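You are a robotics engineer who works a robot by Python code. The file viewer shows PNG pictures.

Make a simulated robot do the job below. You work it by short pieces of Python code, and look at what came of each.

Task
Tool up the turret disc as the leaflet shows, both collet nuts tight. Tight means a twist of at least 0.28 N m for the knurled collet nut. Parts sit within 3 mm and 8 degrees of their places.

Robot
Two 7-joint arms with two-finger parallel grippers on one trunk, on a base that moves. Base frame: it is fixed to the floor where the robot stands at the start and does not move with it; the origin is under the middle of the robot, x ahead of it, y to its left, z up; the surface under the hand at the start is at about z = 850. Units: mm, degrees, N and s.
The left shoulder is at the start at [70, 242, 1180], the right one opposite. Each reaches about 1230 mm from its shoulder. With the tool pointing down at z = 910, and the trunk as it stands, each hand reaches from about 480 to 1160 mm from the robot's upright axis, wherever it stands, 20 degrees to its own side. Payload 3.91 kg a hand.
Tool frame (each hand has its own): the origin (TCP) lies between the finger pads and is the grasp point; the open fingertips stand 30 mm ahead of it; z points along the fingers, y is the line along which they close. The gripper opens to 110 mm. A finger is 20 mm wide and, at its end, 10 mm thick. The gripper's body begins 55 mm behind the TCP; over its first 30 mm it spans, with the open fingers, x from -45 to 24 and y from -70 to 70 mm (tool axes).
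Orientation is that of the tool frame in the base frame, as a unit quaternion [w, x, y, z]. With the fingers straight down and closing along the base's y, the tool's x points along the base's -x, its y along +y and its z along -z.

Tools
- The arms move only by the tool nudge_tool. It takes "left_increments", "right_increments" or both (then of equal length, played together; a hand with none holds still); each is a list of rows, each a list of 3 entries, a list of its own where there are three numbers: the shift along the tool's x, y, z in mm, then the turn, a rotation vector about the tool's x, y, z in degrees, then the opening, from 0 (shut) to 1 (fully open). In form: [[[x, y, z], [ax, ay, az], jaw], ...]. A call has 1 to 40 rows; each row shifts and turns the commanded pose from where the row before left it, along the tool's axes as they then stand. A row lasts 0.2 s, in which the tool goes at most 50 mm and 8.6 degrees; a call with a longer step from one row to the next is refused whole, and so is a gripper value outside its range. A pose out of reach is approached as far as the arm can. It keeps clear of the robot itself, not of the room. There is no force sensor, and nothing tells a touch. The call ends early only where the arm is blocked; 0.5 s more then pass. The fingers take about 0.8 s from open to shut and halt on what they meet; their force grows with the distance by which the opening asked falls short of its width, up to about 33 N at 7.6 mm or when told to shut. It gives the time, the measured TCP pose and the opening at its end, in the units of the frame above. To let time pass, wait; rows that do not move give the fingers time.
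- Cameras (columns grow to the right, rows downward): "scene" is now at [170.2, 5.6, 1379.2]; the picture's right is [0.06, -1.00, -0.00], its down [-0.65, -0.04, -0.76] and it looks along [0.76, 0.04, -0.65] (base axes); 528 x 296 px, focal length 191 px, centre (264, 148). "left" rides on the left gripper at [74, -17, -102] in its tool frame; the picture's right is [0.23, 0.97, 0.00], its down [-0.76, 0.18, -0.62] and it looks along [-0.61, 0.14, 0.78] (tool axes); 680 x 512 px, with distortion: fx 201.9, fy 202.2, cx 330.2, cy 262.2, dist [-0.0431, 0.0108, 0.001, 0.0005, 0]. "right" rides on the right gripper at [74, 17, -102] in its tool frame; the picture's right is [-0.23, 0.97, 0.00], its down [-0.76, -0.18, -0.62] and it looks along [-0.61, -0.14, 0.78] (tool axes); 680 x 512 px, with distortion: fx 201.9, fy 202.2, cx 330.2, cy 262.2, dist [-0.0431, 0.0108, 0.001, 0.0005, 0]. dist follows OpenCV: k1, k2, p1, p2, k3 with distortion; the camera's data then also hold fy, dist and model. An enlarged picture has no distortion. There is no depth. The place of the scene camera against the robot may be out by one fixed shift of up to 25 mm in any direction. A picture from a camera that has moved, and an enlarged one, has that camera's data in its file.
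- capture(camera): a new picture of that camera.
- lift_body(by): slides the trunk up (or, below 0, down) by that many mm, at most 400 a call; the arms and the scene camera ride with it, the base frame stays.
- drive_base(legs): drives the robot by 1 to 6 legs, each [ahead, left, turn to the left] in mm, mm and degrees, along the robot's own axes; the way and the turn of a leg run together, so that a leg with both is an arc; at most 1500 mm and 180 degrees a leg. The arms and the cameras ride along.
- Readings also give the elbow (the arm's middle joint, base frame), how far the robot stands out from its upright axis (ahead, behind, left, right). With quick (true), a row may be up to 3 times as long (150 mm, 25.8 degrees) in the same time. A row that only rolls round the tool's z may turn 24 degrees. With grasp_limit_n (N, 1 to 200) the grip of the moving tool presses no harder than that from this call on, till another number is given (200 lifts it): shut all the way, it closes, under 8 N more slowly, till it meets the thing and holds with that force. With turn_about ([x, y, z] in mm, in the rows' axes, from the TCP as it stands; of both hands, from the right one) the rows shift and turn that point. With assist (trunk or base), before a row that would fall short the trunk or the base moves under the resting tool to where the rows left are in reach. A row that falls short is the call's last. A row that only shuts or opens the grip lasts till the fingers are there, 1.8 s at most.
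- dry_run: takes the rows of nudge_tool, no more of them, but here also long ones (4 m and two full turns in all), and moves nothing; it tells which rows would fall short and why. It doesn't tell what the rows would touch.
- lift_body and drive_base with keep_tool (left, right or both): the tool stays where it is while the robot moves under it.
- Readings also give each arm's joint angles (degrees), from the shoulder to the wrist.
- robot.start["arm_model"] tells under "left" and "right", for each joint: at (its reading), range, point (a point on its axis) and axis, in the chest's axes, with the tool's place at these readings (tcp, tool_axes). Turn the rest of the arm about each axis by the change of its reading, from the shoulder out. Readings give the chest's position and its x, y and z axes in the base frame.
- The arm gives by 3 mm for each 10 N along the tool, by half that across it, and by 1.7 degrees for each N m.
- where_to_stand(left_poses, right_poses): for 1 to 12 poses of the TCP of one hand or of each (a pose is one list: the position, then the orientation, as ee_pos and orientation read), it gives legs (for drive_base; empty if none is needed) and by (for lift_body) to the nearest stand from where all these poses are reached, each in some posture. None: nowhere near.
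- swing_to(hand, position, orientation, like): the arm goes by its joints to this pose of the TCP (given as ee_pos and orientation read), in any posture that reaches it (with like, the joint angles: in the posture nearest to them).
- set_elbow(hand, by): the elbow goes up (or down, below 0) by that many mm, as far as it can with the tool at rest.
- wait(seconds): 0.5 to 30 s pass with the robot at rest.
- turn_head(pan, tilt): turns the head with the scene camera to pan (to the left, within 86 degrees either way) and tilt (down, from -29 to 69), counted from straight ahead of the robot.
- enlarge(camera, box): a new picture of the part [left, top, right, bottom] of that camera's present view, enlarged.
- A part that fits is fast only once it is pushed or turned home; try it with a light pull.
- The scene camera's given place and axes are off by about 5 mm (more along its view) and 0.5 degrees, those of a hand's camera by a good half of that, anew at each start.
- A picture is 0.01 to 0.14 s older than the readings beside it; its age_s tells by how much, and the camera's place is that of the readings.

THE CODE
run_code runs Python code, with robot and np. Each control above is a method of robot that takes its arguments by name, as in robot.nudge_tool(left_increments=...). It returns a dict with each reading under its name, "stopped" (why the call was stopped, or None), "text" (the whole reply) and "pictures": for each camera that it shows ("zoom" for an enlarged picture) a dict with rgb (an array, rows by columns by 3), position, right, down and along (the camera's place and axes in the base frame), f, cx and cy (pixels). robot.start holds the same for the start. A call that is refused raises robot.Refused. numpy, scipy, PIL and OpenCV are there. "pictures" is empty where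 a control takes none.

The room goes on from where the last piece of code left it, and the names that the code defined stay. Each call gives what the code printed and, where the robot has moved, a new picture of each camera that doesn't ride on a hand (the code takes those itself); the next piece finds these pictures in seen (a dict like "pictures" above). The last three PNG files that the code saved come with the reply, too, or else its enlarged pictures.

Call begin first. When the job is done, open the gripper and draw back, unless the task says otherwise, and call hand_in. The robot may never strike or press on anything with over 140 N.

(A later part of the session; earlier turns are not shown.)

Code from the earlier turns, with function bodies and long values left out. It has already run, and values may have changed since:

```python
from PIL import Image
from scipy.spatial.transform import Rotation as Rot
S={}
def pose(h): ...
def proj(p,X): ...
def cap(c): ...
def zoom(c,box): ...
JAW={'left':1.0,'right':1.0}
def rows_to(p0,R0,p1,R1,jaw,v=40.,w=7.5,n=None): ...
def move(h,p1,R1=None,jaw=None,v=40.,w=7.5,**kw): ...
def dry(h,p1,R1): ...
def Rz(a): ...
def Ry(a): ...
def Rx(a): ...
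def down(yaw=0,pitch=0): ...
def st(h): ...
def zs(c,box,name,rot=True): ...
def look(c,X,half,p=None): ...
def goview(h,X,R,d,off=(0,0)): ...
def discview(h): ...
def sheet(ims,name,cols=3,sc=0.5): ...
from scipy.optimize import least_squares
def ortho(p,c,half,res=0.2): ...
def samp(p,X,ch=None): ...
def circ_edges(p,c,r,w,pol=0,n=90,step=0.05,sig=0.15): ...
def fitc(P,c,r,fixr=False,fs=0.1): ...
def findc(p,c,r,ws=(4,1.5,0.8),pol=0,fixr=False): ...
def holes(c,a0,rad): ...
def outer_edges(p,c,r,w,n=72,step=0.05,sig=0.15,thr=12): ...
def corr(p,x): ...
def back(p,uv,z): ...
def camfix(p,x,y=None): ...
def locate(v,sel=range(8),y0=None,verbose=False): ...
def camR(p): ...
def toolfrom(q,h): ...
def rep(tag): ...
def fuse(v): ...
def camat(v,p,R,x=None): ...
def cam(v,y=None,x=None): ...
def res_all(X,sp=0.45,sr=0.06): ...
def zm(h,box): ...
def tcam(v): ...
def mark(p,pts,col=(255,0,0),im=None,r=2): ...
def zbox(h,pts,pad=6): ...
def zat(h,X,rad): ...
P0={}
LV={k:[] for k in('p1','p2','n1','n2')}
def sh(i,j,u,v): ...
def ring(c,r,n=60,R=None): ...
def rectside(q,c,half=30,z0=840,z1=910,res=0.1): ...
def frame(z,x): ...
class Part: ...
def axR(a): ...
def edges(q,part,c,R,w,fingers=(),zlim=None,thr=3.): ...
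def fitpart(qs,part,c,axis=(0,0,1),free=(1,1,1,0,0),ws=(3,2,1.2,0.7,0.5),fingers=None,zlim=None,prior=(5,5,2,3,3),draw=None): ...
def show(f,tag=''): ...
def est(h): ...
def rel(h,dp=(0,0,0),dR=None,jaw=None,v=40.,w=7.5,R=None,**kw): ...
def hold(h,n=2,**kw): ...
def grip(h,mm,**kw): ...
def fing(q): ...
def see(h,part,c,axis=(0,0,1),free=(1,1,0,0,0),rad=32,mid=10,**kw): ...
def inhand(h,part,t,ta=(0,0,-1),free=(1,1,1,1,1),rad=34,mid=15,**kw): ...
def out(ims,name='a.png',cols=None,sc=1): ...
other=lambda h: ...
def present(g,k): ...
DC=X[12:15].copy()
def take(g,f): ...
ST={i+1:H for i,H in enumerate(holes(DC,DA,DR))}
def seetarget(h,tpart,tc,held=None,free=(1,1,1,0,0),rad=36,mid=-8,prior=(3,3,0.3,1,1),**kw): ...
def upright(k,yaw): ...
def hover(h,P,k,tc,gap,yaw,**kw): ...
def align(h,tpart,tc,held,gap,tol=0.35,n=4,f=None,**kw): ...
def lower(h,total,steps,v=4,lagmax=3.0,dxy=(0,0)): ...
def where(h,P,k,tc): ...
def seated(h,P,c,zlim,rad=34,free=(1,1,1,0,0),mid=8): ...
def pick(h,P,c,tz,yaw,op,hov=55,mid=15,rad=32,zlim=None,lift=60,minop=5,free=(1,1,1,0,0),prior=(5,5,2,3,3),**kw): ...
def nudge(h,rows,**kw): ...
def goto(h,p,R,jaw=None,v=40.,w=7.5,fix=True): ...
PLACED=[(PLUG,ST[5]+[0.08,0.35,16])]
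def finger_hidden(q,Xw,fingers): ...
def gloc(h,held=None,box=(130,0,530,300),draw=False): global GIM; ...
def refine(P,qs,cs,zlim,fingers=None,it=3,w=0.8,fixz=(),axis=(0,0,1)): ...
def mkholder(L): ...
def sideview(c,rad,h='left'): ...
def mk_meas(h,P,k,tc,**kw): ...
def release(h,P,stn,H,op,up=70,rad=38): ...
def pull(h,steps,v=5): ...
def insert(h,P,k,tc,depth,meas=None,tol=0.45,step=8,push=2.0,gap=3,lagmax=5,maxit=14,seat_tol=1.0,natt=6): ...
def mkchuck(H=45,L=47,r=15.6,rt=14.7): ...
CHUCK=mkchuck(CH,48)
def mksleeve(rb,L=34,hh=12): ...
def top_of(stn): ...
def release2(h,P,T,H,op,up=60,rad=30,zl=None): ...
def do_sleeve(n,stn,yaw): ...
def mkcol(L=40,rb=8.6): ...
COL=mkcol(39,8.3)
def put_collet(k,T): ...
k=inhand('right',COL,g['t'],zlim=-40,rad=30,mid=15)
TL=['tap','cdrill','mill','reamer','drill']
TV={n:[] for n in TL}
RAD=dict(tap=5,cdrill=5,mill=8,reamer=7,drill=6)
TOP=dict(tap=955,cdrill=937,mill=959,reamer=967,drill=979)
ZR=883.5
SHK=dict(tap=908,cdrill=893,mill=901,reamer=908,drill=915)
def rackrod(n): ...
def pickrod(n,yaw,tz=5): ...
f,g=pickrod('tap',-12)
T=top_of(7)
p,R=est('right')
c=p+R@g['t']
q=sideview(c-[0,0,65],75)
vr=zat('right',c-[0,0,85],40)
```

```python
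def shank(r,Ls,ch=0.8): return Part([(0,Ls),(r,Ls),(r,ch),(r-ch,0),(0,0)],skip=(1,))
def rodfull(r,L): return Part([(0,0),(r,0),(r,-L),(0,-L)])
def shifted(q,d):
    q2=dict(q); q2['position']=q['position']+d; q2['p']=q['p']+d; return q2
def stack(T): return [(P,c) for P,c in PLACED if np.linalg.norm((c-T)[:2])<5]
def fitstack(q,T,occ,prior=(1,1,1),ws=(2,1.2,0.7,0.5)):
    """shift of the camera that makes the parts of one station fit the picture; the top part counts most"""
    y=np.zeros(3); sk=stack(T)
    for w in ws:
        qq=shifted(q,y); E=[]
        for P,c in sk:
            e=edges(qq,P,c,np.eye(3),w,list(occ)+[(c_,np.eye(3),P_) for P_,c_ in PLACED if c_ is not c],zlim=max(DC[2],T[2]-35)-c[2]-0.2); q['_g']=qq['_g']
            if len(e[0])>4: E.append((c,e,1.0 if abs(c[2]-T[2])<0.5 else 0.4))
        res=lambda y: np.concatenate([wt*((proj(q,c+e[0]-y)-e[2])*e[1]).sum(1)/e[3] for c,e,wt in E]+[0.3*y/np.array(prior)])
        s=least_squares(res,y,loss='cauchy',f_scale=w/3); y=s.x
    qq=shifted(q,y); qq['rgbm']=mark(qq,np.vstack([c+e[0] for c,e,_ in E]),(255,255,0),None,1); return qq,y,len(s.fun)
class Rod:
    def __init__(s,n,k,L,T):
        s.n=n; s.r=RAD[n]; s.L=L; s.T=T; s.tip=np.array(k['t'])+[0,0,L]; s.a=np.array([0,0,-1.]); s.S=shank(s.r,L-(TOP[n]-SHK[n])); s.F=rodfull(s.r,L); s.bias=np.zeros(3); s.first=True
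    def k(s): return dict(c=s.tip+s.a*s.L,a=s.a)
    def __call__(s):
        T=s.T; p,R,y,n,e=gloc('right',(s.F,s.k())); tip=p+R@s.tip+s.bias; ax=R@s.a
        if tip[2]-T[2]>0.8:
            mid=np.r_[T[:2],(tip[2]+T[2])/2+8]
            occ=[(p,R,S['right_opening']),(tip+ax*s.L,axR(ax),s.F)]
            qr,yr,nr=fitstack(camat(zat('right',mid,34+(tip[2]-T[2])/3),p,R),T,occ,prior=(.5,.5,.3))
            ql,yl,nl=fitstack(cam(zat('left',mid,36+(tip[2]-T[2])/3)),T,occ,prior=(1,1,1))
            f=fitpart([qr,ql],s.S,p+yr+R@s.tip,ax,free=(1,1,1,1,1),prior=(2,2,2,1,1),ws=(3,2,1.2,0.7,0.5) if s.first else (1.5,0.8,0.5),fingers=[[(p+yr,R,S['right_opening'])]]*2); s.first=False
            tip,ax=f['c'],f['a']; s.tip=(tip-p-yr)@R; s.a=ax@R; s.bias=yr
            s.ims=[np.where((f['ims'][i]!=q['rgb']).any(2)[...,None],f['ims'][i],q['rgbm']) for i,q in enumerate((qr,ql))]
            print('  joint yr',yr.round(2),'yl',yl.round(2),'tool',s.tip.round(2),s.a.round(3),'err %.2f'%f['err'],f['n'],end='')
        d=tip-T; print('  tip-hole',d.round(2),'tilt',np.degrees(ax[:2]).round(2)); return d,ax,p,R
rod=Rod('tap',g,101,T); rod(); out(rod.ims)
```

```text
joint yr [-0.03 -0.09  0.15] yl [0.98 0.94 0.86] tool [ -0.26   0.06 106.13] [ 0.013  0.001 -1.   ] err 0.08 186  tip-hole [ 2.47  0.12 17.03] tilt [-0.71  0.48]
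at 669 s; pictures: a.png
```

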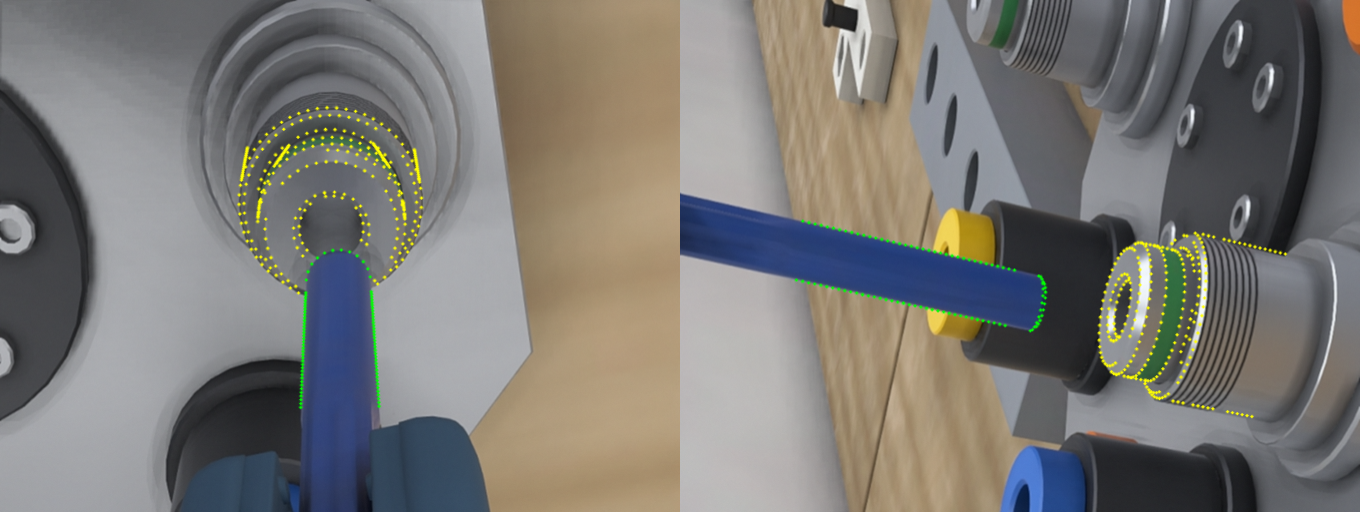

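```python
ok=insert('right',None,None,T,39,meas=rod,step=9,natt=7,tol=0.4,gap=3.5,lagmax=3,maxit=10,seat_tol=1.5)
q=sideview(T+[0,0,20],60); out(rod.ims+[q['rgb']],cols=3,sc=0.8)
```

```text
joint yr [-0.07 -0.03  0.48] yl [0.98 1.28 0.89] tool [ -0.33   0.03 106.51] [ 0.014  0.002 -1.   ] err 0.08 184  tip-hole [ 2.48  0.12 17.  ] tilt [-0.75  0.51]
  joint yr [ 0.01 -0.22  0.04] yl [1.06 0.65 0.8 ] tool [ -0.25   0.08 106.09] [ 0.012  0.002 -1.   ] err 0.06 188  tip-hole [-0.44 -0.04  3.06] tilt [0.58 0.21]
  joint yr [ 0.03 -0.16 -0.04] yl [0.9  0.62 0.75] tool [ -0.29   0.08 106.1 ] [ 0.012  0.002 -1.   ] err 0.07 188  tip-hole [ 0.48 -0.16  2.72] tilt [-0.2  -0.09]
  joint yr [-0.   -0.18  0.03] yl [1.05 0.43 0.55] tool [ -0.29   0.11 106.14] [ 0.012  0.001 -1.   ] err 0.07 188  tip-hole [-0.44 -0.95  2.75] tilt [-0.19 -0.1 ]
  joint yr [-0.01 -0.11  0.04] yl [1.08 0.38 0.54] tool [ -0.29   0.08 106.11] [ 0.012  0.002 -1.   ] err 0.06 188  tip-hole [-0.   -0.69  2.79] tilt [-0.18 -0.1 ]
  joint yr [ 0.03 -0.14  0.02] yl [1.12 0.47 0.66] tool [ -0.32   0.05 106.19] [ 0.011  0.002 -1.   ] err 0.06 187  tip-hole [ 0.44 -0.42  2.79] tilt [-0.14 -0.14]
  joint yr [-0.   -0.19  0.02] yl [1.03 0.51 0.63] tool [ -0.3    0.09 106.08] [ 0.012  0.001 -1.   ] err 0.07 188  tip-hole [-0.11 -0.23  2.88] tilt [-0.17 -0.09]
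  tip-hole [ 0.48  0.68 -1.34] tilt [-0.1   0.03]
  tip-hole [ 0.15  0.32 -8.89] tilt [-0.12 -0.05]
  tip-hole [  0.26   0.45 -19.33] tilt [-0.23 -0.24]
  tip-hole [  0.23   0.38 -28.76] tilt [-0.35 -0.44]
  tip-hole [ -0.04   0.6  -37.68] tilt [-0.57 -0.31]
  tip-hole [  0.13   0.73 -38.5 ] tilt [-0.49 -0.16]
  seated, lag 2.5
at 681 s; pictures: scene, a.png
```

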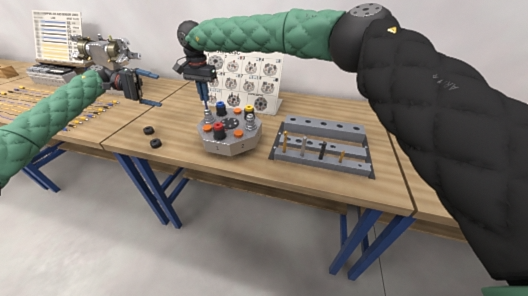

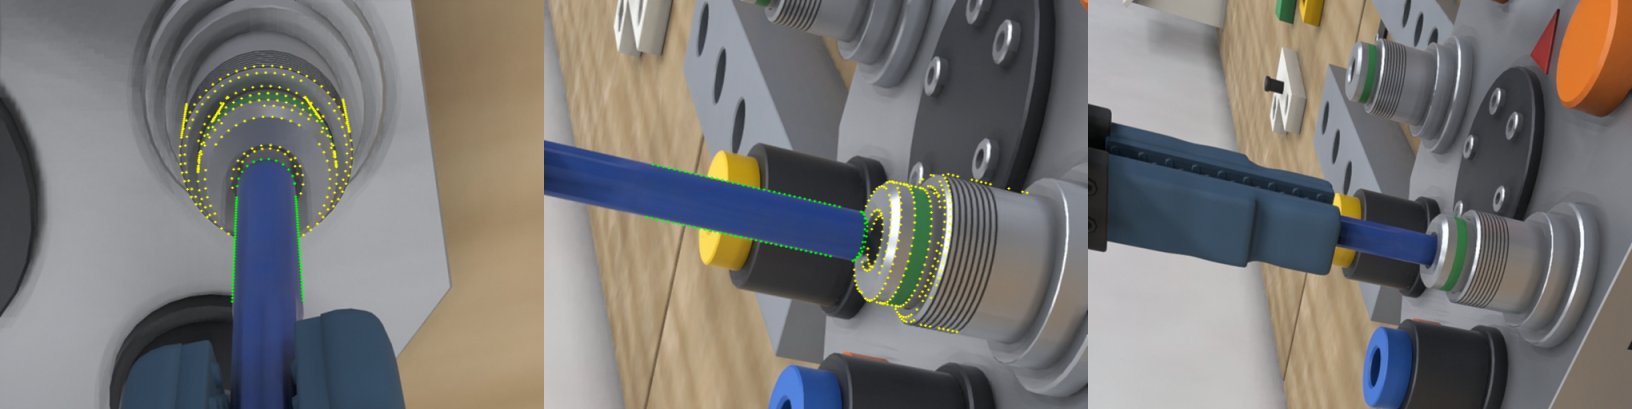

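```python
def release_rod(rod,depth):
    grip('right',2*rod.r+26); rel('right',[0,0,60],v=15); hold('right',1)
    T=rod.T; top=T+[0,0,rod.L-depth]
    q=sideview((T+top)/2-[0,0,8],(top[2]-T[2])/2+26); q,y,n=fitstack(q,T,[(top,np.eye(3),rod.F)])
    im=rectside(q,T,25,T[2]-25,T[2]+95,0.15)
    PLACED.append((Part([(0,0),(rod.r,0),(rod.r,-rod.L),(0,-rod.L)],skip=(1,2)),top)); return im
im7=release_rod(rod,38.5)
def carry_rod(n,stn,L,yaw=-12):
    T=top_of(stn)
    p,R=pose('right'); goto('right',[p[0],p[1],max(p[2],1130)],R,fix=False)
    goto('right',np.r_[P0[n][:2],1130],down(-12),fix=False)
    f,g=pickrod(n,-12)
    zt=1080+L+5
    p,R=pose('right'); goto('right',[p[0],p[1],zt],R,fix=False)
    goto('right',[T[0],T[1],zt],down(yaw),fix=False); goto('right',T+[0,0,L+5+18],down(yaw),v=15)
    p,R=est('right'); c=p+R@g['t']
    q=sideview(c-[0,0,L*0.65],L*0.7); q,y,_=fitstack(q,T,[(c,np.eye(3),rodfull(RAD[n],L))])
    im=rectside(q,c,25,c[2]-L-40,c[2]+10,0.16); print('top',c.round(1),'T',T.round(1)); return g,T,im
g,T,im=carry_rod('cdrill',3,83)
Image.fromarray(im7).save('a.png'); Image.fromarray(im).save('b.png')
```

```text
c [ 679.77 -229.74  883.5 ] a [0. 0. 1.] err 0.05 n 59/57
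   t [ 1.17 -0.66 56.08]
 c [ 680.39 -230.12  883.5 ] a [0. 0. 1.] err 0.04 n 58/56
   t [-0.87  2.04  5.48]
 c [ 680.49 -228.82  883.5 ] a [0. 0. 1.] err 0.06 n 58/56
   t [0.71 0.34 4.32]
 open 8.6
  up [-0.5 -0.3  6.2] [11.4, 1.7, 1181.4]
  up [ 0.1 -0.9 14.5] [10.9, 2.3, 1179.4]
  up [-0.7  0.1 31.7] [10.9, 2.3, 1179.4]
top [ 816.4  105.  1083.6] T [816.  104.6 983.4]
at 709 s; pictures: scene, a.png, b.png
```

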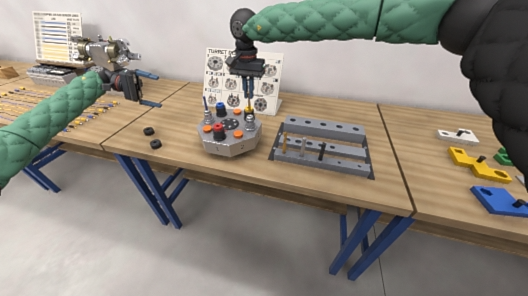

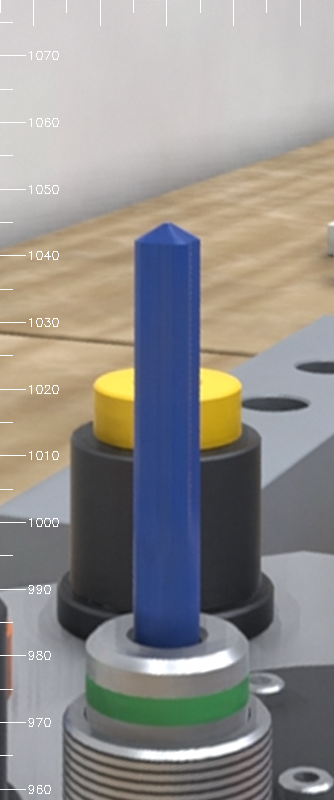

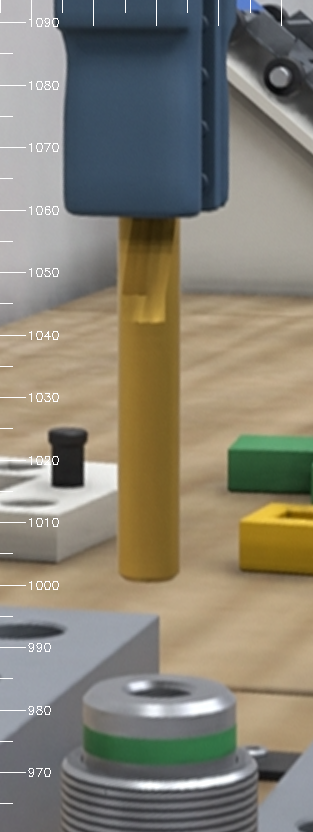

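```python
rod=Rod('cdrill',g,82,T)
ok=insert('right',None,None,T,39,meas=rod,step=9,natt=7,tol=0.4,gap=3.5,lagmax=3,maxit=10,seat_tol=1.5)
q=sideview(T+[0,0,20],60); out(rod.ims+[q['rgb']],cols=3,sc=0.8)
if ok: Image.fromarray(release_rod(rod,38.5)).save('b.png')
```

```text
joint yr [-0.07 -0.14  0.07] yl [0.38 1.38 0.8 ] tool [ 0.01  0.07 87.87] [ 0.011  0.002 -1.   ] err 0.06 140  tip-hole [ 1.84 -0.04 17.78] tilt [-0.2   0.02]
  joint yr [-0.06 -0.15  0.03] yl [0.55 2.36 1.1 ] tool [-0.05  0.08 87.93] [ 0.006  0.001 -1.   ] err 0.06 142  tip-hole [0.67 0.33 3.63] tilt [ 0.01 -0.06]
  joint yr [-0.03 -0.13  0.06] yl [0.6  1.96 1.05] tool [-0.02  0.04 87.88] [ 0.006  0.001 -1.   ] err 0.05 142  tip-hole [0.65 0.28 3.58] tilt [ 0.04 -0.07]
  joint yr [-0.08 -0.14  0.04] yl [0.58 2.74 1.19] tool [-0.04  0.05 87.94] [ 0.006  0.001 -1.   ] err 0.05 142  tip-hole [ 0.   -0.78  2.82] tilt [ 0.04 -0.06]
  joint yr [-0.05 -0.15  0.01] yl [0.6  2.36 1.09] tool [-0.01  0.08 87.93] [ 0.006  0.001 -1.   ] err 0.04 142  tip-hole [-0.   -0.7   2.77] tilt [ 0.03 -0.06]
  joint yr [-0.09 -0.13  0.02] yl [0.66 1.73 1.02] tool [-0.02  0.06 87.88] [ 0.006  0.001 -1.   ] err 0.05 142  tip-hole [-0.39  0.37  3.26] tilt [ 0.05 -0.07]
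  joint yr [-0.05 -0.12  0.07] yl [0.61 0.67 0.78] tool [ 0.04  0.05 87.89] [ 0.008  0.002 -1.   ] err 0.05 139  tip-hole [-0.08  0.49  2.46] tilt [-0.01 -0.01]
  tip-hole [ 0.27 -0.25 -3.29] tilt [ 0.11 -0.1 ]
  tip-hole [ 0.27 -0.23 -9.32] tilt [ 0.04 -0.02]
  tip-hole [ -0.06  -0.27 -18.32] tilt [-0.15 -0.02]
  tip-hole [  0.21  -0.1  -28.15] tilt [-0.06 -0.05]
  tip-hole [ -0.24  -0.11 -37.09] tilt [-0.09  0.04]
  tip-hole [  0.18  -0.09 -38.22] tilt [-0.08  0.03]
  seated, lag 2.8
at 724 s; pictures: scene, a.png, b.png
```

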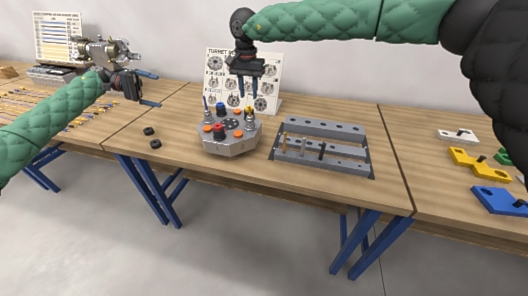

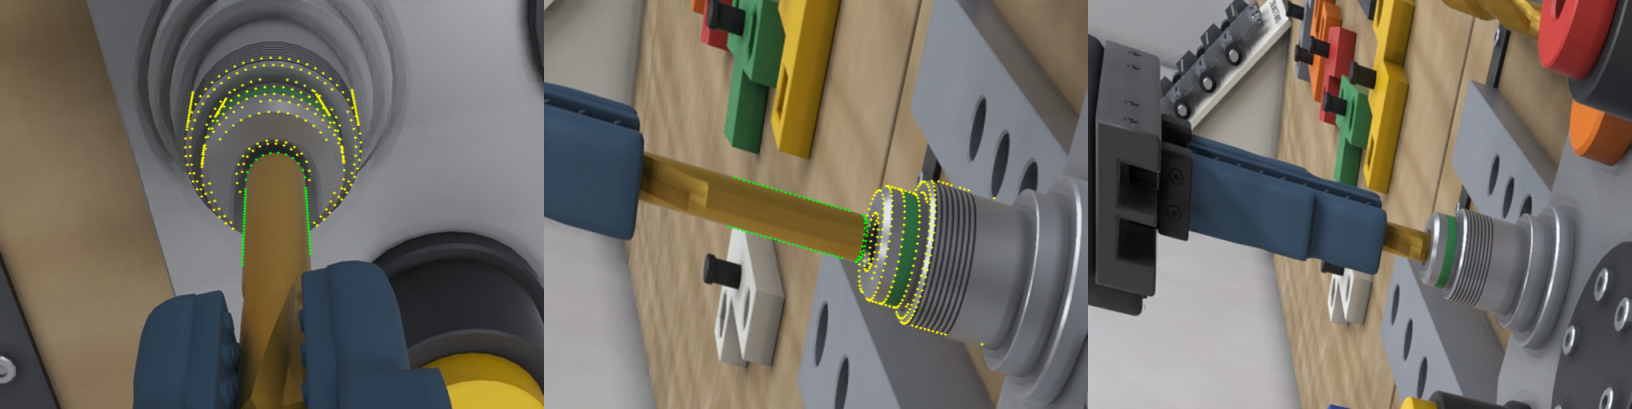

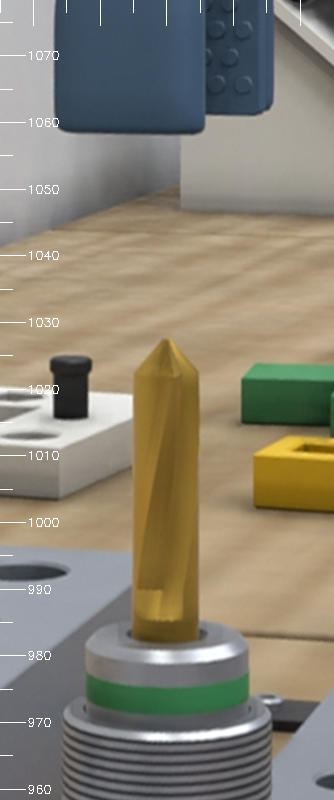

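```python
p,R=pose('right'); goto('right',[p[0],p[1],1140],R,fix=False)
goto('right',[820,-200,1140],down(-12),fix=False)
OBSR=(np.array([880,-130,1080.]),frame([0,1,-0.3],[-1,0,0]))
print(dry('right',*OBSR)); goto('right',*OBSR,jaw=1,fix=False); st('right')
goto('left',[850,560,1080],frame([0,-1,-0.6],[-1,0,0]),fix=False)
goto('left',[800,520,1060],down(60),fix=False)
P0['n1']=np.array([857.6,578,874.]); P0['n2']=np.array([769.6,501.7,874.])
goto('left',P0['n2']+[0,0,60],down(60),jaw=66/110); st('left')
def mknut(H=22): return Part([(16,-H),(16,-3),(7.3,-3),(7.3,-0.8),(8.1,0),(19.4,0),(20.2,-0.8),(20.2,-3.2),(20.9,-4),(20.9,-H+1),(20,-H)],skip=(0,1,8,9,10))
NUT=mknut()
vN=cam(zat('left',P0['n2']-[0,0,10],32))
qs=[vN]+[cam(v) for v in LV['n2']+LV['n1']]; cs=[P0['n2']]*4+[P0['n1']]*3
N2,cs=refine(NUT,qs,cs,-30); print(np.array(cs).round(1))
ims=[fitpart(q,N2,c)['ims'][0] for q,c in list(zip(qs,cs))[:3]]
out(ims+[vN['rgb']]); Image.fromarray(rectside(qs[5],cs[5],26,830,890,0.08)).save('b.png')
```

```text
every row is in reach
right [ 880.2 -129.3 1081.8] z [-0.005  0.958 -0.287] yaw 1.3 open 109.8 J [77.1, 45.8, -74.1, 87.7, -34.8, 54.4, -160.3] t 729.6
left [770.1 501.9 933.2] z [ 0.003 -0.001 -1.   ] yaw 59.8 open 65.5 J [73.2, 66.6, -73.5, 98.5, -96.8, 91.4, -89.4] t 735.9
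[[16.0, -22.0], [16.0, -3.0], [7.55, -3.53], [7.4, -0.96], [8.16, 0.0], [19.35, 0.0], [20.35, -1.04], [20.32, -3.03], [20.9, -4.0], [20.9, -21.0], [20.0, -22.0]]
[[769.9 500.4 875.7]
 [771.  501.1 884.7]
 [776.7 502.7 867. ]
 [769.8 499.8 877. ]
 [857.  577.2 878.2]
 [855.7 578.3 873.8]
 [857.4 576.3 876.2]]
at 736 s; pictures: scene, a.png, b.png
```

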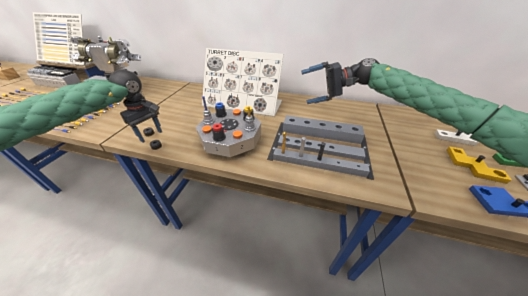

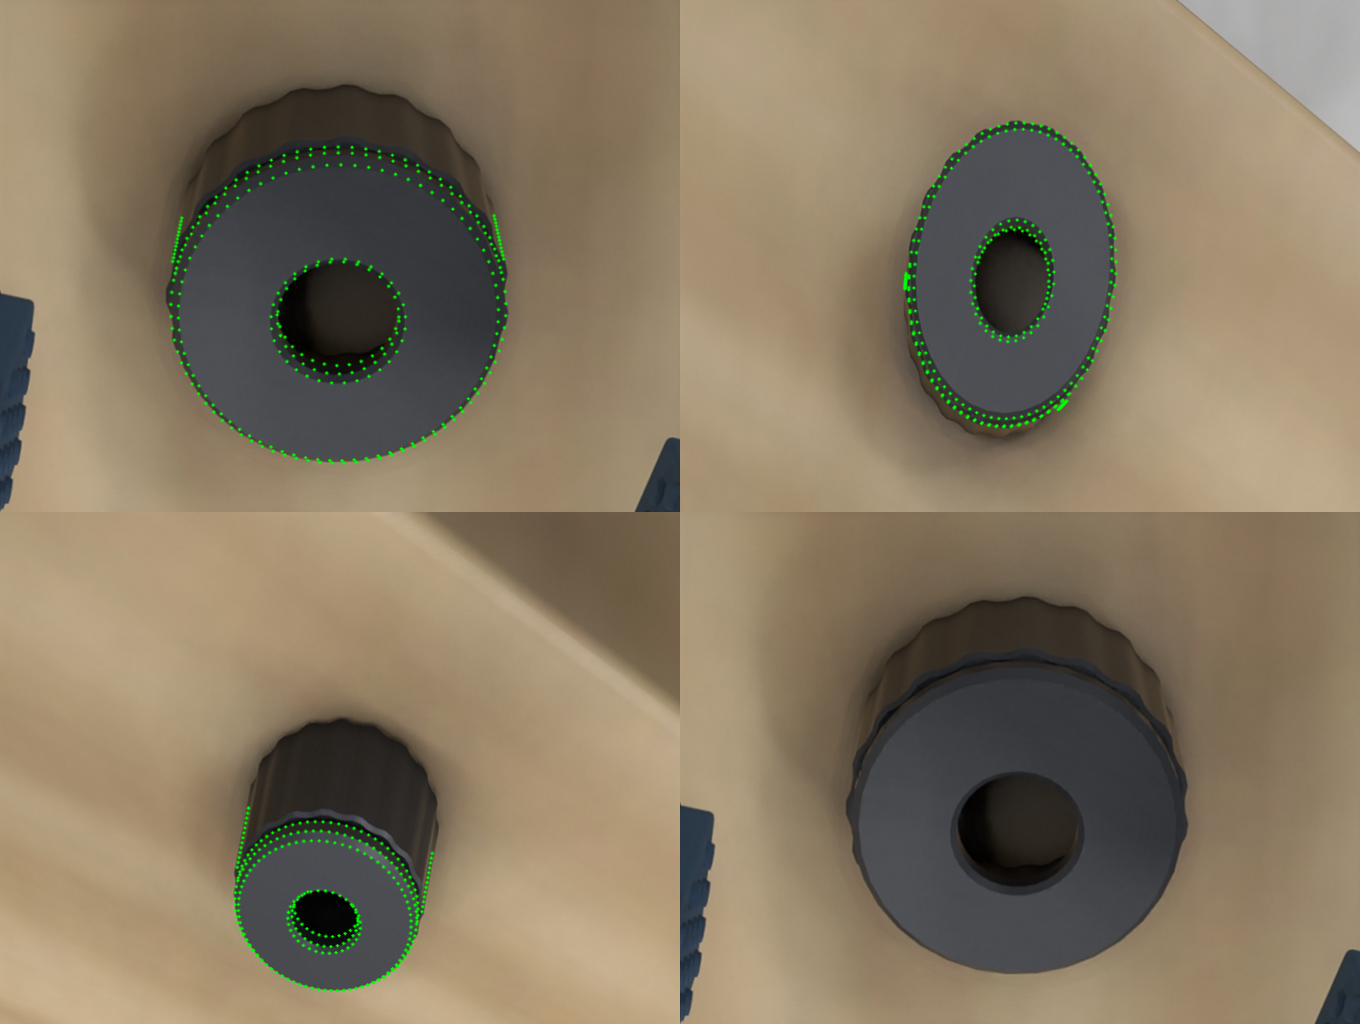

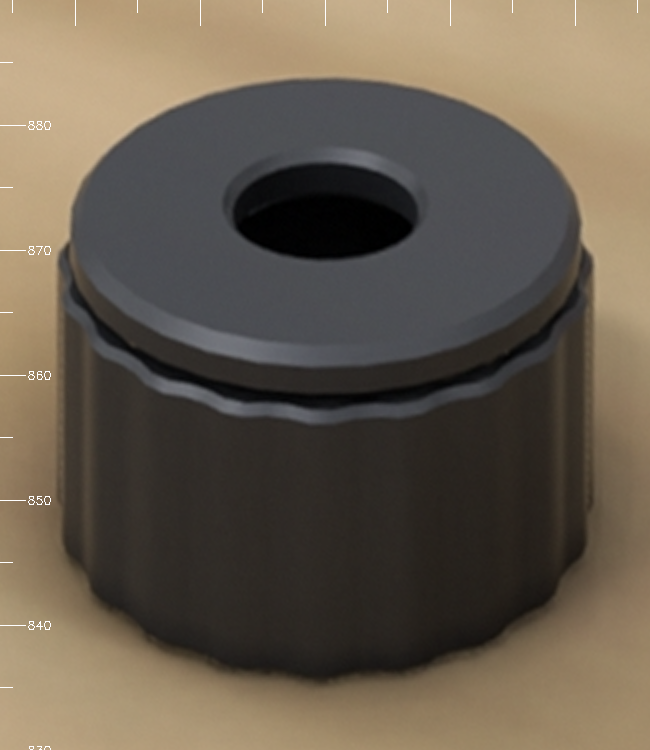

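```python
NUT=Part([(16,-24),(16,-4),(7.5,-3.6),(7.5,-0.95),(8.25,0),(19.5,0),(20.5,-1.05),(20.5,-3.1),(21.2,-4.2),(21.2,-23),(20.3,-24)],skip=(0,1,8,9,10))
f,g=pick('left',NUT,P0['n2'],13,60,66,hov=60,mid=10,rad=32,prior=(5,5,0.7,1,1),lift=40)
k=inhand('left',NUT,g['t'],rad=34,mid=10,prior=(3,3,1,1,1)); show(k)
goto('left',[780,490,1125],down(60),fix=False)
T7=[c for P,c in PLACED if P is CHUCK and np.linalg.norm((c-ST[7])[:2])<5][0]; print(T7)
goto('left',[T7[0],T7[1]+60,1125],down(160),fix=False); goto('left',[T7[0],T7[1],1125],down(255),fix=False); st('left')
k=inhand('left',NUT,k['c'],k['a'],rad=34,mid=10,prior=(3,3,1,1,1)); show(k)
hover('left',NUT,k,T7,85,255,v=15)
d,ax,p,R=where('left',NUT,k,T7)
q=sideview(T7+[0,0,50],75,'right'); out(k['ims']+[GIM,q['rgb']],cols=3,sc=0.8)
```

```text
hover c [769.87 501.06 875.67] a [0. 0. 1.] err 0.11 n 302/304
 at grip [ 0.59  0.07 13.1 ] err 0.10
 open 42.4
 c [ 0.36 -0.01 13.09] a [-0.004 -0.002 -1.   ] err 0.06 n 264/281
[855.00417649 285.42928351 972.39969841]
left [ 854.   284.4 1124.7] z [-0.004 -0.005 -1.   ] yaw -105.1 open 42.4 J [90.5, 45.8, -76.3, 91.0, -89.4, 103.4, 120.1] t 750.9
 c [ 0.32  0.01 13.07] a [-0.002 -0.002 -1.   ] err 0.06 n 270/282
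  tip-hole [ 2.64  0.03 85.72] tilt [-0.32 -0.01] 2305 0.41
at 754 s; pictures: scene, a.png
```

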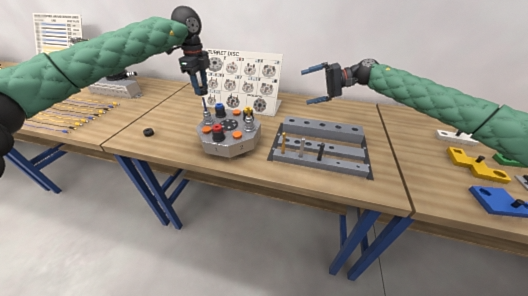

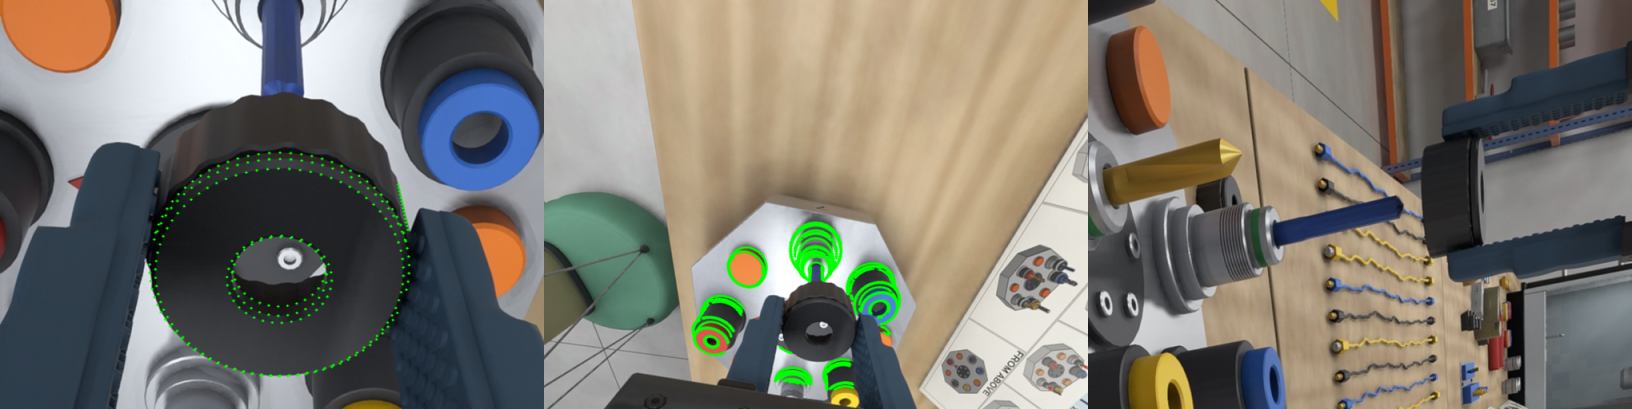

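```python
NUT=Part(NUT.prof*[0.993,1],NUT.skip)
class NutM:
    def __init__(s,k,T): s.c=k['c'].copy(); s.a=k['a'].copy(); s.T=T; s.P=NUT
    def k(s): return dict(c=s.c,a=s.a)
    def __call__(s,joint=True):
        T=s.T; k2=inhand('left',NUT,s.c,s.a,rad=34,mid=10,prior=(3,3,1,.5,.5),ws=(1.5,.8,.5),fingers_extra=None) if False else inhand('left',NUT,s.c,s.a,rad=34,mid=10,prior=(3,3,1,.5,.5),ws=(1.5,.8,.5))
        s.c,s.a=k2['c'],k2['a']
        p,R,y,n,e=gloc('left',(NUT,s.k()),box=(190,40,470,260)); c=p+R@s.c; ax=R@s.a
        occ=[(p,R,S['left_opening']),(c,axR(ax),NUT)]
        mid=np.r_[T[:2],(c[2]+T[2]-30)/2]
        ql,yl,nl=fitstack(cam(zat('right',mid,36+(c[2]-T[2])/2.5)),T,occ,prior=(1,1,1))
        f=fitpart(ql,NUT,c,ax,free=(1,0,1,0,0),prior=(2,2,2,1,1),fingers=occ[:1]+[(c_,np.eye(3),P_) for P_,c_ in PLACED if c_[1]<T[1]-20])
        s.ims=[np.where((f['ims'][0]!=ql['rgb']).any(2)[...,None],f['ims'][0],ql['rgbm']),GIM]; s.side=f['c']-c; s.q=ql
        d=c-24*ax-T; print('  hand',s.c.round(2),'bottom-chuck',d.round(2),'tilt',np.degrees(ax[:2]).round(2),'loc %.2f'%e,y[:3].round(1),'side diff',s.side.round(2),'%.2f'%f['err']); return d,ax,p,R
def line_up(m,z,tol=0.5,n=5):
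    for i in range(n):
        d,ax,p,R=m(); tilt=np.degrees(np.hypot(*ax[:2]))
        if (np.hypot(*d[:2])<tol and abs(d[2]-z)<1.6 and tilt<0.35) or i==n-1: break
        assert np.hypot(*d[:2])<5
        dR=Rot.from_rotvec(np.cross(ax,[0,0,1])).as_matrix() if tilt>0.25 else np.eye(3); gain=0.8 if i<2 else 0.55
        mm=-d*[gain,gain,1]+[0,0,z]; arm=m.T+d-p
        if abs(mm[2])<1.5: mm[2]=0
        rel('left',mm-(dR@arm-arm),dR,R=R,v=6); hold('left',1)
    return d,ax,p,R
nm=NutM(k,T7); d,ax,p,R=line_up(nm,76); out(nm.ims)
```

```text
hand [ 0.82 -0.12 12.26] bottom-chuck [ 2.65 -0.47 86.25] tilt [-0.19 -0.5 ] loc 0.28 [ 1.1 -0.2 -0.1] side diff [-0.7   0.   -0.44] 0.19
  hand [ 0.79 -0.13 12.35] bottom-chuck [ 0.64  0.47 76.82] tilt [ 0.28 -0.01] loc 0.27 [ 0.3 -0.2  0.4] side diff [-0.29  0.   -0.28] 0.15
  hand [ 0.8  -0.13 12.3 ] bottom-chuck [ 0.14 -0.51 75.84] tilt [-0.18 -0.02] loc 0.27 [ 1.4 -0.6  0.2] side diff [-0.37  0.   -1.06] 0.17
  hand [ 0.77 -0.13 12.39] bottom-chuck [-0.61  0.53 75.56] tilt [-0.15 -0.03] loc 0.27 [1.  0.2 0.2] side diff [-0.4   0.   -0.88] 0.17
  hand [ 0.8  -0.1  12.32] bottom-chuck [-0.17 -0.56 75.53] tilt [-0.16 -0.02] loc 0.26 [ 0.6 -0.1  0.6] side diff [-0.42  0.   -0.95] 0.18
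at 758 s; pictures: scene, a.png
```

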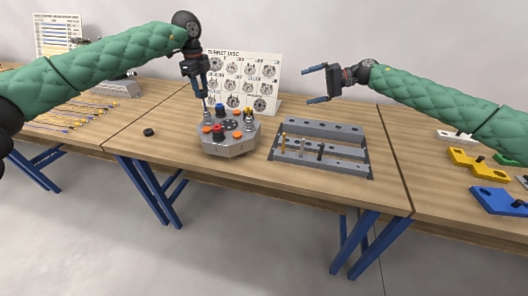

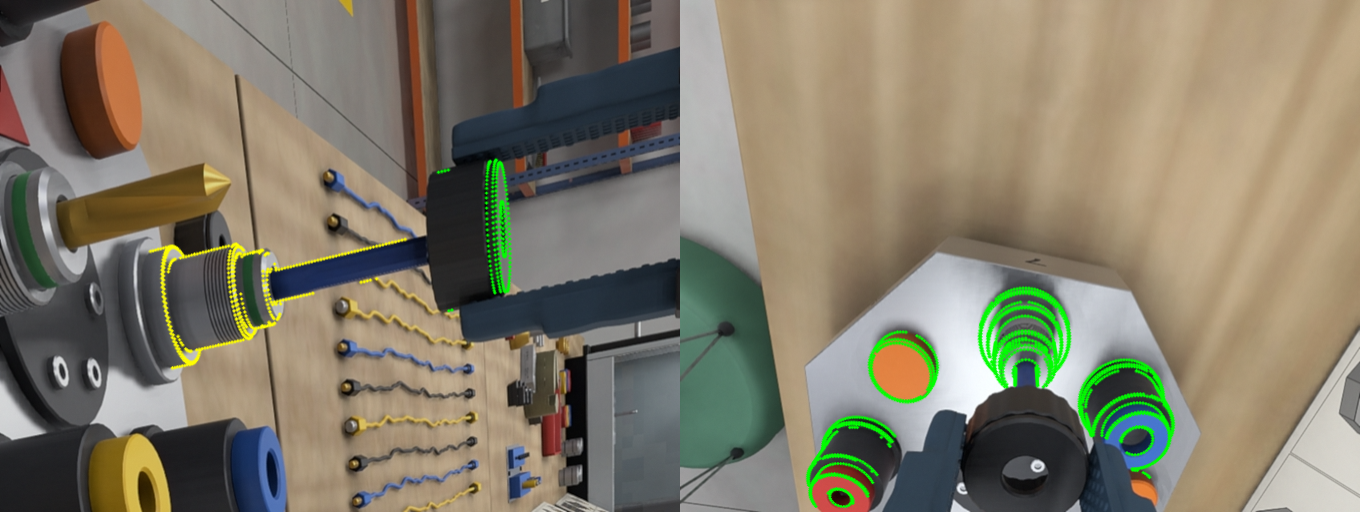

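```python
NUT=Part(NUT.prof/[0.993,1]*[1.002,1],NUT.skip); nm.c[2]=13.3
for z_ in (58,45,20,4):
    d,ax,p,R=line_up(nm,z_,tol=0.9 if z_>10 else 0.4,n=3 if z_>10 else 6)
out(nm.ims); Image.fromarray(rectside(nm.q,T7,40,T7[2]-30,T7[2]+50,0.1)).save('b.png')
```

```text
hand [ 0.09  0.05 13.4 ] bottom-chuck [-0.21 -1.3  74.45] tilt [-0.15 -0.03] loc 0.27 [ 0.6 -0.1  0.6] side diff [-0.35 -0.    0.53] 0.18
  hand [ 0.1   0.07 13.49] bottom-chuck [ 0.26 -0.15 58.51] tilt [-0.24 -0.1 ] loc 0.24 [ 0.7 -0.7  0.9] side diff [-0.15 -0.    0.62] 0.17
  hand [ 0.12  0.06 13.46] bottom-chuck [ 0.25 -0.1  58.56] tilt [-0.26 -0.12] loc 0.25 [ 0.7 -0.6  0.9] side diff [-0.11 -0.    0.61] 0.19
  hand [ 0.05  0.04 13.68] bottom-chuck [-0.37  0.6  43.98] tilt [-0.18  0.31] loc 0.23 [ 0.7 -0.4  0.2] side diff [0.05 0.   0.63] 0.13
  hand [ 0.09  0.06 13.6 ] bottom-chuck [-0.33 -0.18 44.3 ] tilt [ 0.36 -0.26] loc 0.23 [ 0.2 -0.   0.3] side diff [ 0.13 -0.    0.53] 0.17
  hand [ 0.1   0.06 13.58] bottom-chuck [-0.35 -0.16 44.32] tilt [ 0.36 -0.31] loc 0.23 [ 0.2 -0.1  0.3] side diff [ 0.12 -0.    0.48] 0.16
  hand [ 0.05  0.03 13.67] bottom-chuck [-0.05  1.22 19.17] tilt [0.07 0.24] loc 0.21 [0.5 0.4 0.6] side diff [-0.1   0.    0.48] 0.14
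  hand [ 0.05  0.04 13.62] bottom-chuck [ 0.64 -0.22 19.02] tilt [-0.18 -0.18] loc 0.20 [1.3 0.1 1.1] side diff [ 0.08 -0.    0.41] 0.13
  hand [ 0.05  0.04 13.67] bottom-chuck [ 0.63 -0.23 18.97] tilt [-0.16 -0.16] loc 0.20 [1.3 0.1 1. ] side diff [ 0.07 -0.    0.43] 0.14
  hand [ 0.1   0.03 13.47] bottom-chuck [-0.86 -1.82  4.91] tilt [-0.02 -0.03] loc 0.19 [0.7 0.3 0.5] side diff [-0.03 -0.    0.43] 0.12
  hand [ 0.11  0.04 13.51] bottom-chuck [-0.42 -0.53  5.7 ] tilt [-0.05  0.06] loc 0.18 [-0.   0.5  0. ] side diff [0.   0.   0.68] 0.10
  hand [ 0.1   0.02 13.52] bottom-chuck [-0.07  0.78  3.52] tilt [0.02 0.12] loc 0.17 [ 1.   0.5 -0.5] side diff [-0.1   0.    0.41] 0.10
  hand [ 0.08  0.03 13.59] bottom-chuck [ 0.16 -0.32  3.42] tilt [0.01 0.06] loc 0.17 [ 0.1  0.2 -0.4] side diff [-0.08  0.    0.56] 0.10
at 768 s; pictures: scene, a.png, b.png
```

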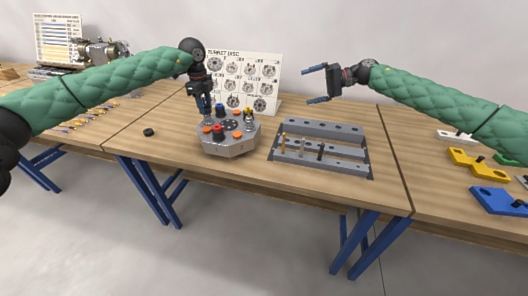

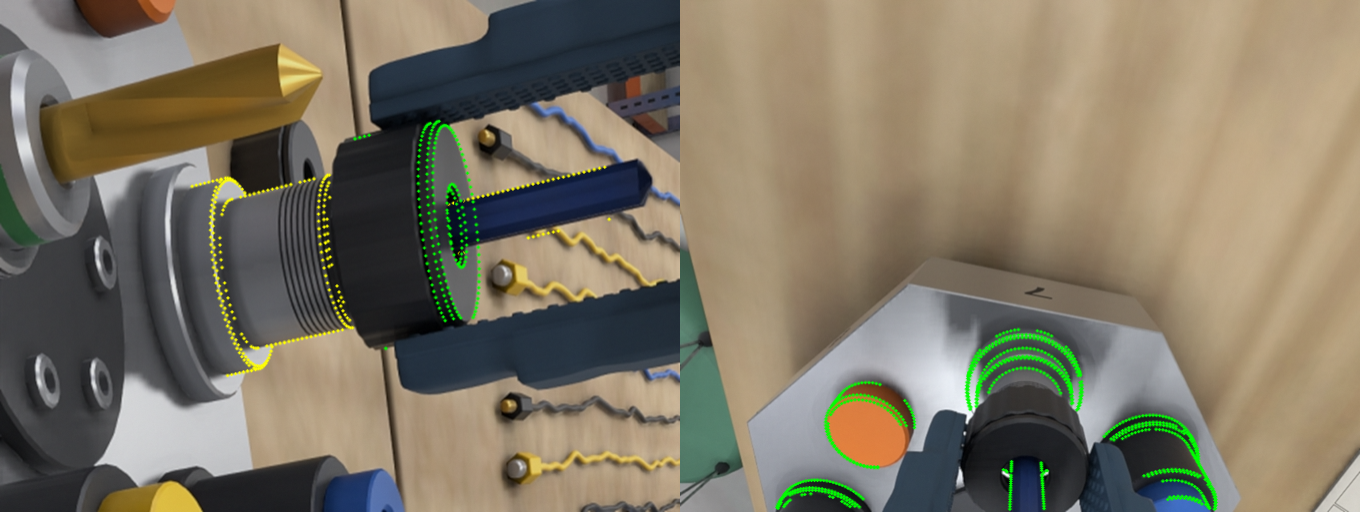

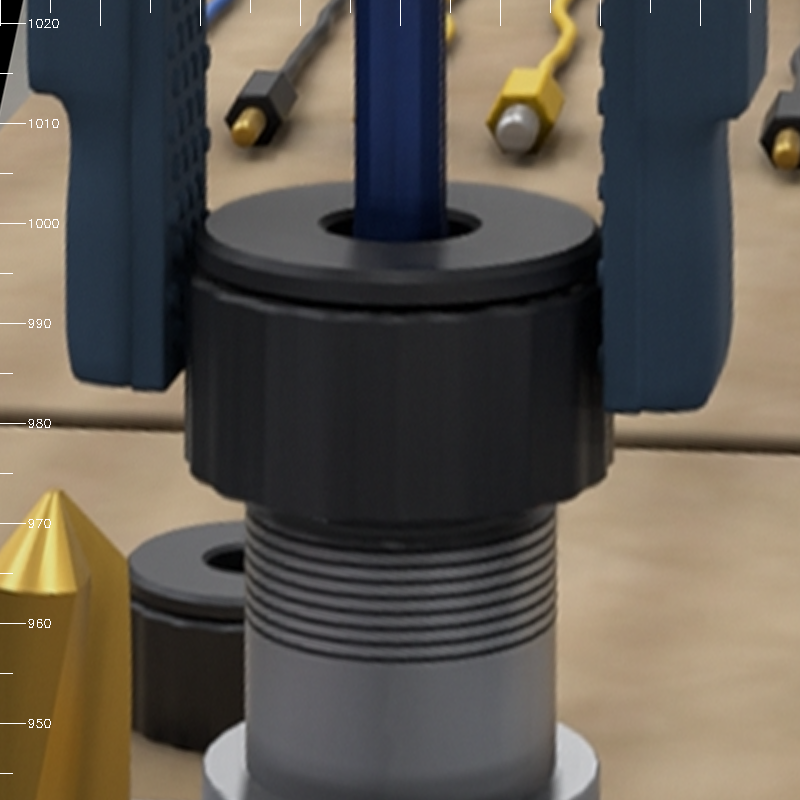

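```python
zc=d[2]
for s_ in (4,2,2,2,2,2):
    rel('left',[-0.6*d[0] if abs(d[0])>.3 else 0,-0.6*d[1] if abs(d[1])>.3 else 0,-s_],v=2); hold('left',1); zc-=s_
    d,ax,p,R=nm(); print('     lag %.1f'%(d[2]-zc))
    if d[2]-zc>1.8: break
out(nm.ims); Image.fromarray(rectside(nm.q,T7,40,T7[2]-45,T7[2]+35,0.1)).save('b.png')
```

```text
hand [ 0.12  0.08 13.46] bottom-chuck [1.15 0.12 0.15] tilt [0.03 0.1 ] loc 0.17 [0.6 0.8 0.2] side diff [-0.19  0.    0.47] 0.09
     lag 0.7
  hand [-0.06  0.04 13.62] bottom-chuck [ 0.44  0.26 -2.57] tilt [-0.01 -0.73] loc 0.16 [1.4 0.6 0.2] side diff [-0.35 -0.01  0.66] 0.09
     lag 0.0
  hand [-0.04  0.04 13.52] bottom-chuck [ 0.47  0.28 -2.48] tilt [-0.08 -0.65] loc 0.16 [1.4 0.6 0.2] side diff [-0.31 -0.01  0.54] 0.09
     lag 2.1
at 771 s; pictures: scene, a.png, b.png
```

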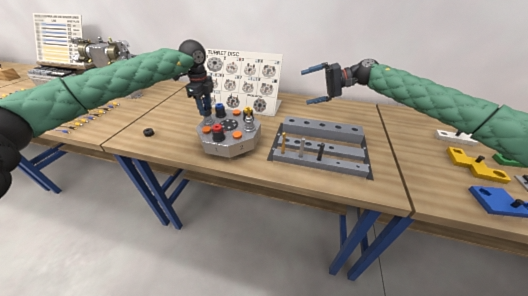

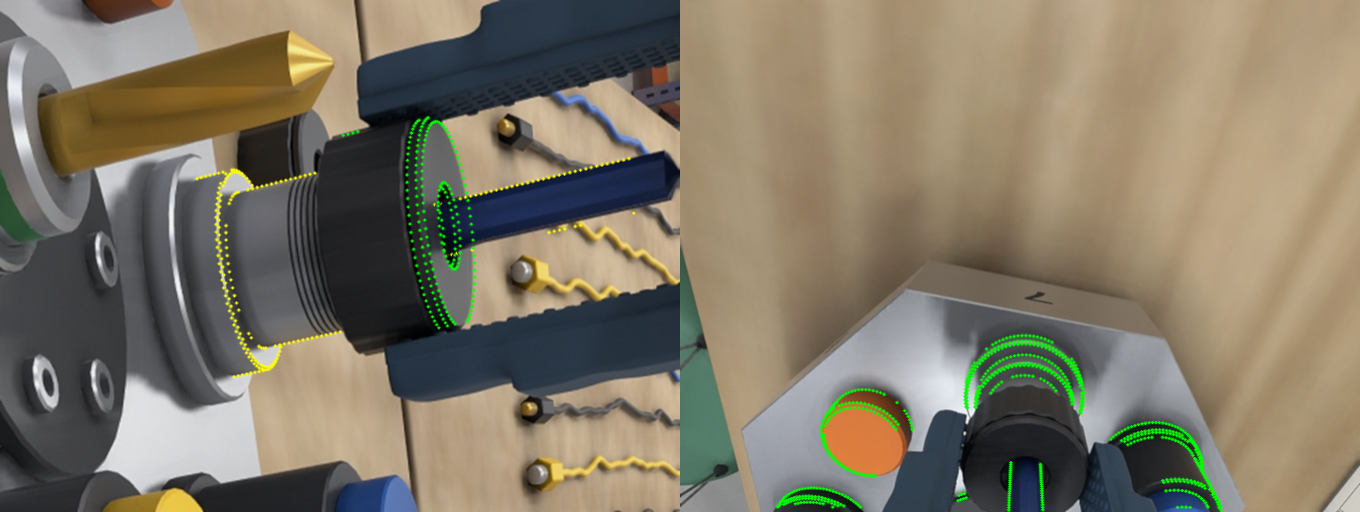

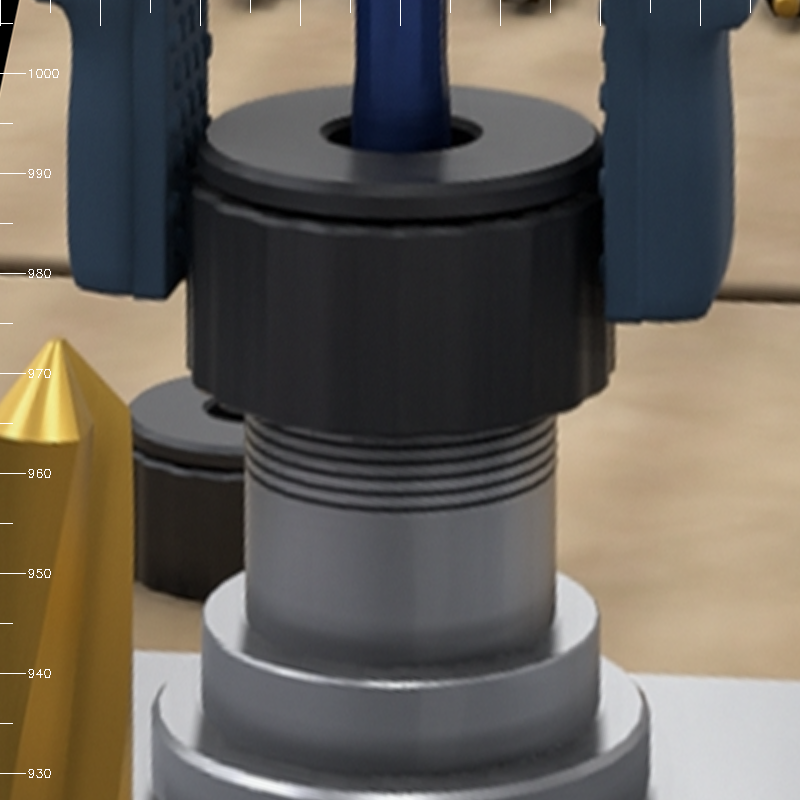

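```python
def yawof(R): return np.degrees(np.arctan2(R[1,1]*0-R[0,1]-R[1,0],R[1,1]-R[0,0]))
wrap=lambda a:(a+180)%360-180
def nutz(T,zguess,h='right'):
    p,R=pose('left'); c=np.r_[T[:2],zguess]; occ=[(p,R,S['left_opening'])]
    q,y,n=fitstack(cam(zat(h,T-[0,0,8],42)),T,occ+[(c,np.eye(3),NUT)],prior=(1,1,1))
    f=fitpart(q,NUT,c,free=(1,0,1,0,0),prior=(1,1,2,1,1),ws=(1.5,1,0.6,0.5),fingers=occ+[(c_,np.eye(3),P_) for P_,c_ in PLACED if c_[1]<T[1]-20]); f['q']=q
    return f
def knurl(c):
    p,R=pose('left'); v=zat('left',p+R@(c+[0,0,10]),32); q=tcam(v)
    th=np.radians(np.linspace(-60,60,241)); im=[]
    for dz in np.arange(-2,28,0.25): im.append(samp(q,np.c_[c[0]+21.2*np.cos(th),c[1]+21.2*np.sin(th),0*th+c[2]+dz]))
    return np.nan_to_num(np.array(im)),v
def turn(deg,dz,rate=12,c=None):
    n=int(np.ceil(abs(deg)/rate)); c=nm.c if c is None else c
    r=nudge('left',[[[0,0,dz/n],[0,0,deg/n],JAW['left']]]*n,turn_about=[float(c[0]),float(c[1]),0.]); hold('left',1); return r
zn=994.; f=nutz(T7,zn); zn=f['c'][2]; y0=yawof(pose('left')[1]); ycmd=y0; print(zn,y0)
K=[knurl(nm.c)[0]]
for i in range(6):
    turn(45,0.15); ycmd-=45
    f=nutz(T7,zn); zn=f['c'][2]; p,R=est('left'); K.append(knurl(nm.c)[0])
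    print('turned',45*(i+1),'nut top %.2f'%zn,'x %.2f'%(f['c'][0]-T7[0]),'lag %.2f'%wrap(yawof(R)-ycmd),'tcp',(p-T7).round(1),'tilt',np.degrees(R[:2,2]).round(2),'open',S['left_opening'],'J7',S['left_joint angles'][6])
    if wrap(yawof(R)-ycmd)>1.2: break
Image.fromarray(np.clip(np.vstack(K)*2,0,255).astype(np.uint8)).resize((482,120*len(K))).save('a.png'); Image.fromarray(rectside(f['q'],T7,40,T7[2]-45,T7[2]+35,0.1)).save('b.png')
```

```text
994.3298095711928 -105.3660510268337
turned 45 nut top 994.13 x 0.04 lag 0.22 tcp [-1.3 -0.8 34.4] tilt [ 0.19 -0.35] open 42.4 J7 75.0
turned 90 nut top 993.92 x -0.03 lag 0.04 tcp [-0.5 -0.8 34.3] tilt [ 0.04 -0.29] open 42.4 J7 29.8
turned 135 nut top 993.77 x 0.07 lag 0.14 tcp [-0.1 -0.3 34.5] tilt [-0.01 -0.6 ] open 42.4 J7 -15.2
turned 180 nut top 993.72 x -0.25 lag 0.15 tcp [-0.2  0.9 34.5] tilt [ 0.   -0.81] open 42.4 J7 -60.3
turned 225 nut top 993.49 x -0.31 lag 0.42 tcp [-0.4  0.5 33.9] tilt [ 0.27 -0.47] open 42.4 J7 -104.8
turned 270 nut top 993.34 x 0.01 lag -0.04 tcp [-0.5 -0.5 33.6] tilt [ 0.19 -0.33] open 42.4 J7 -150.1
at 780 s; pictures: scene, a.png, b.png
```

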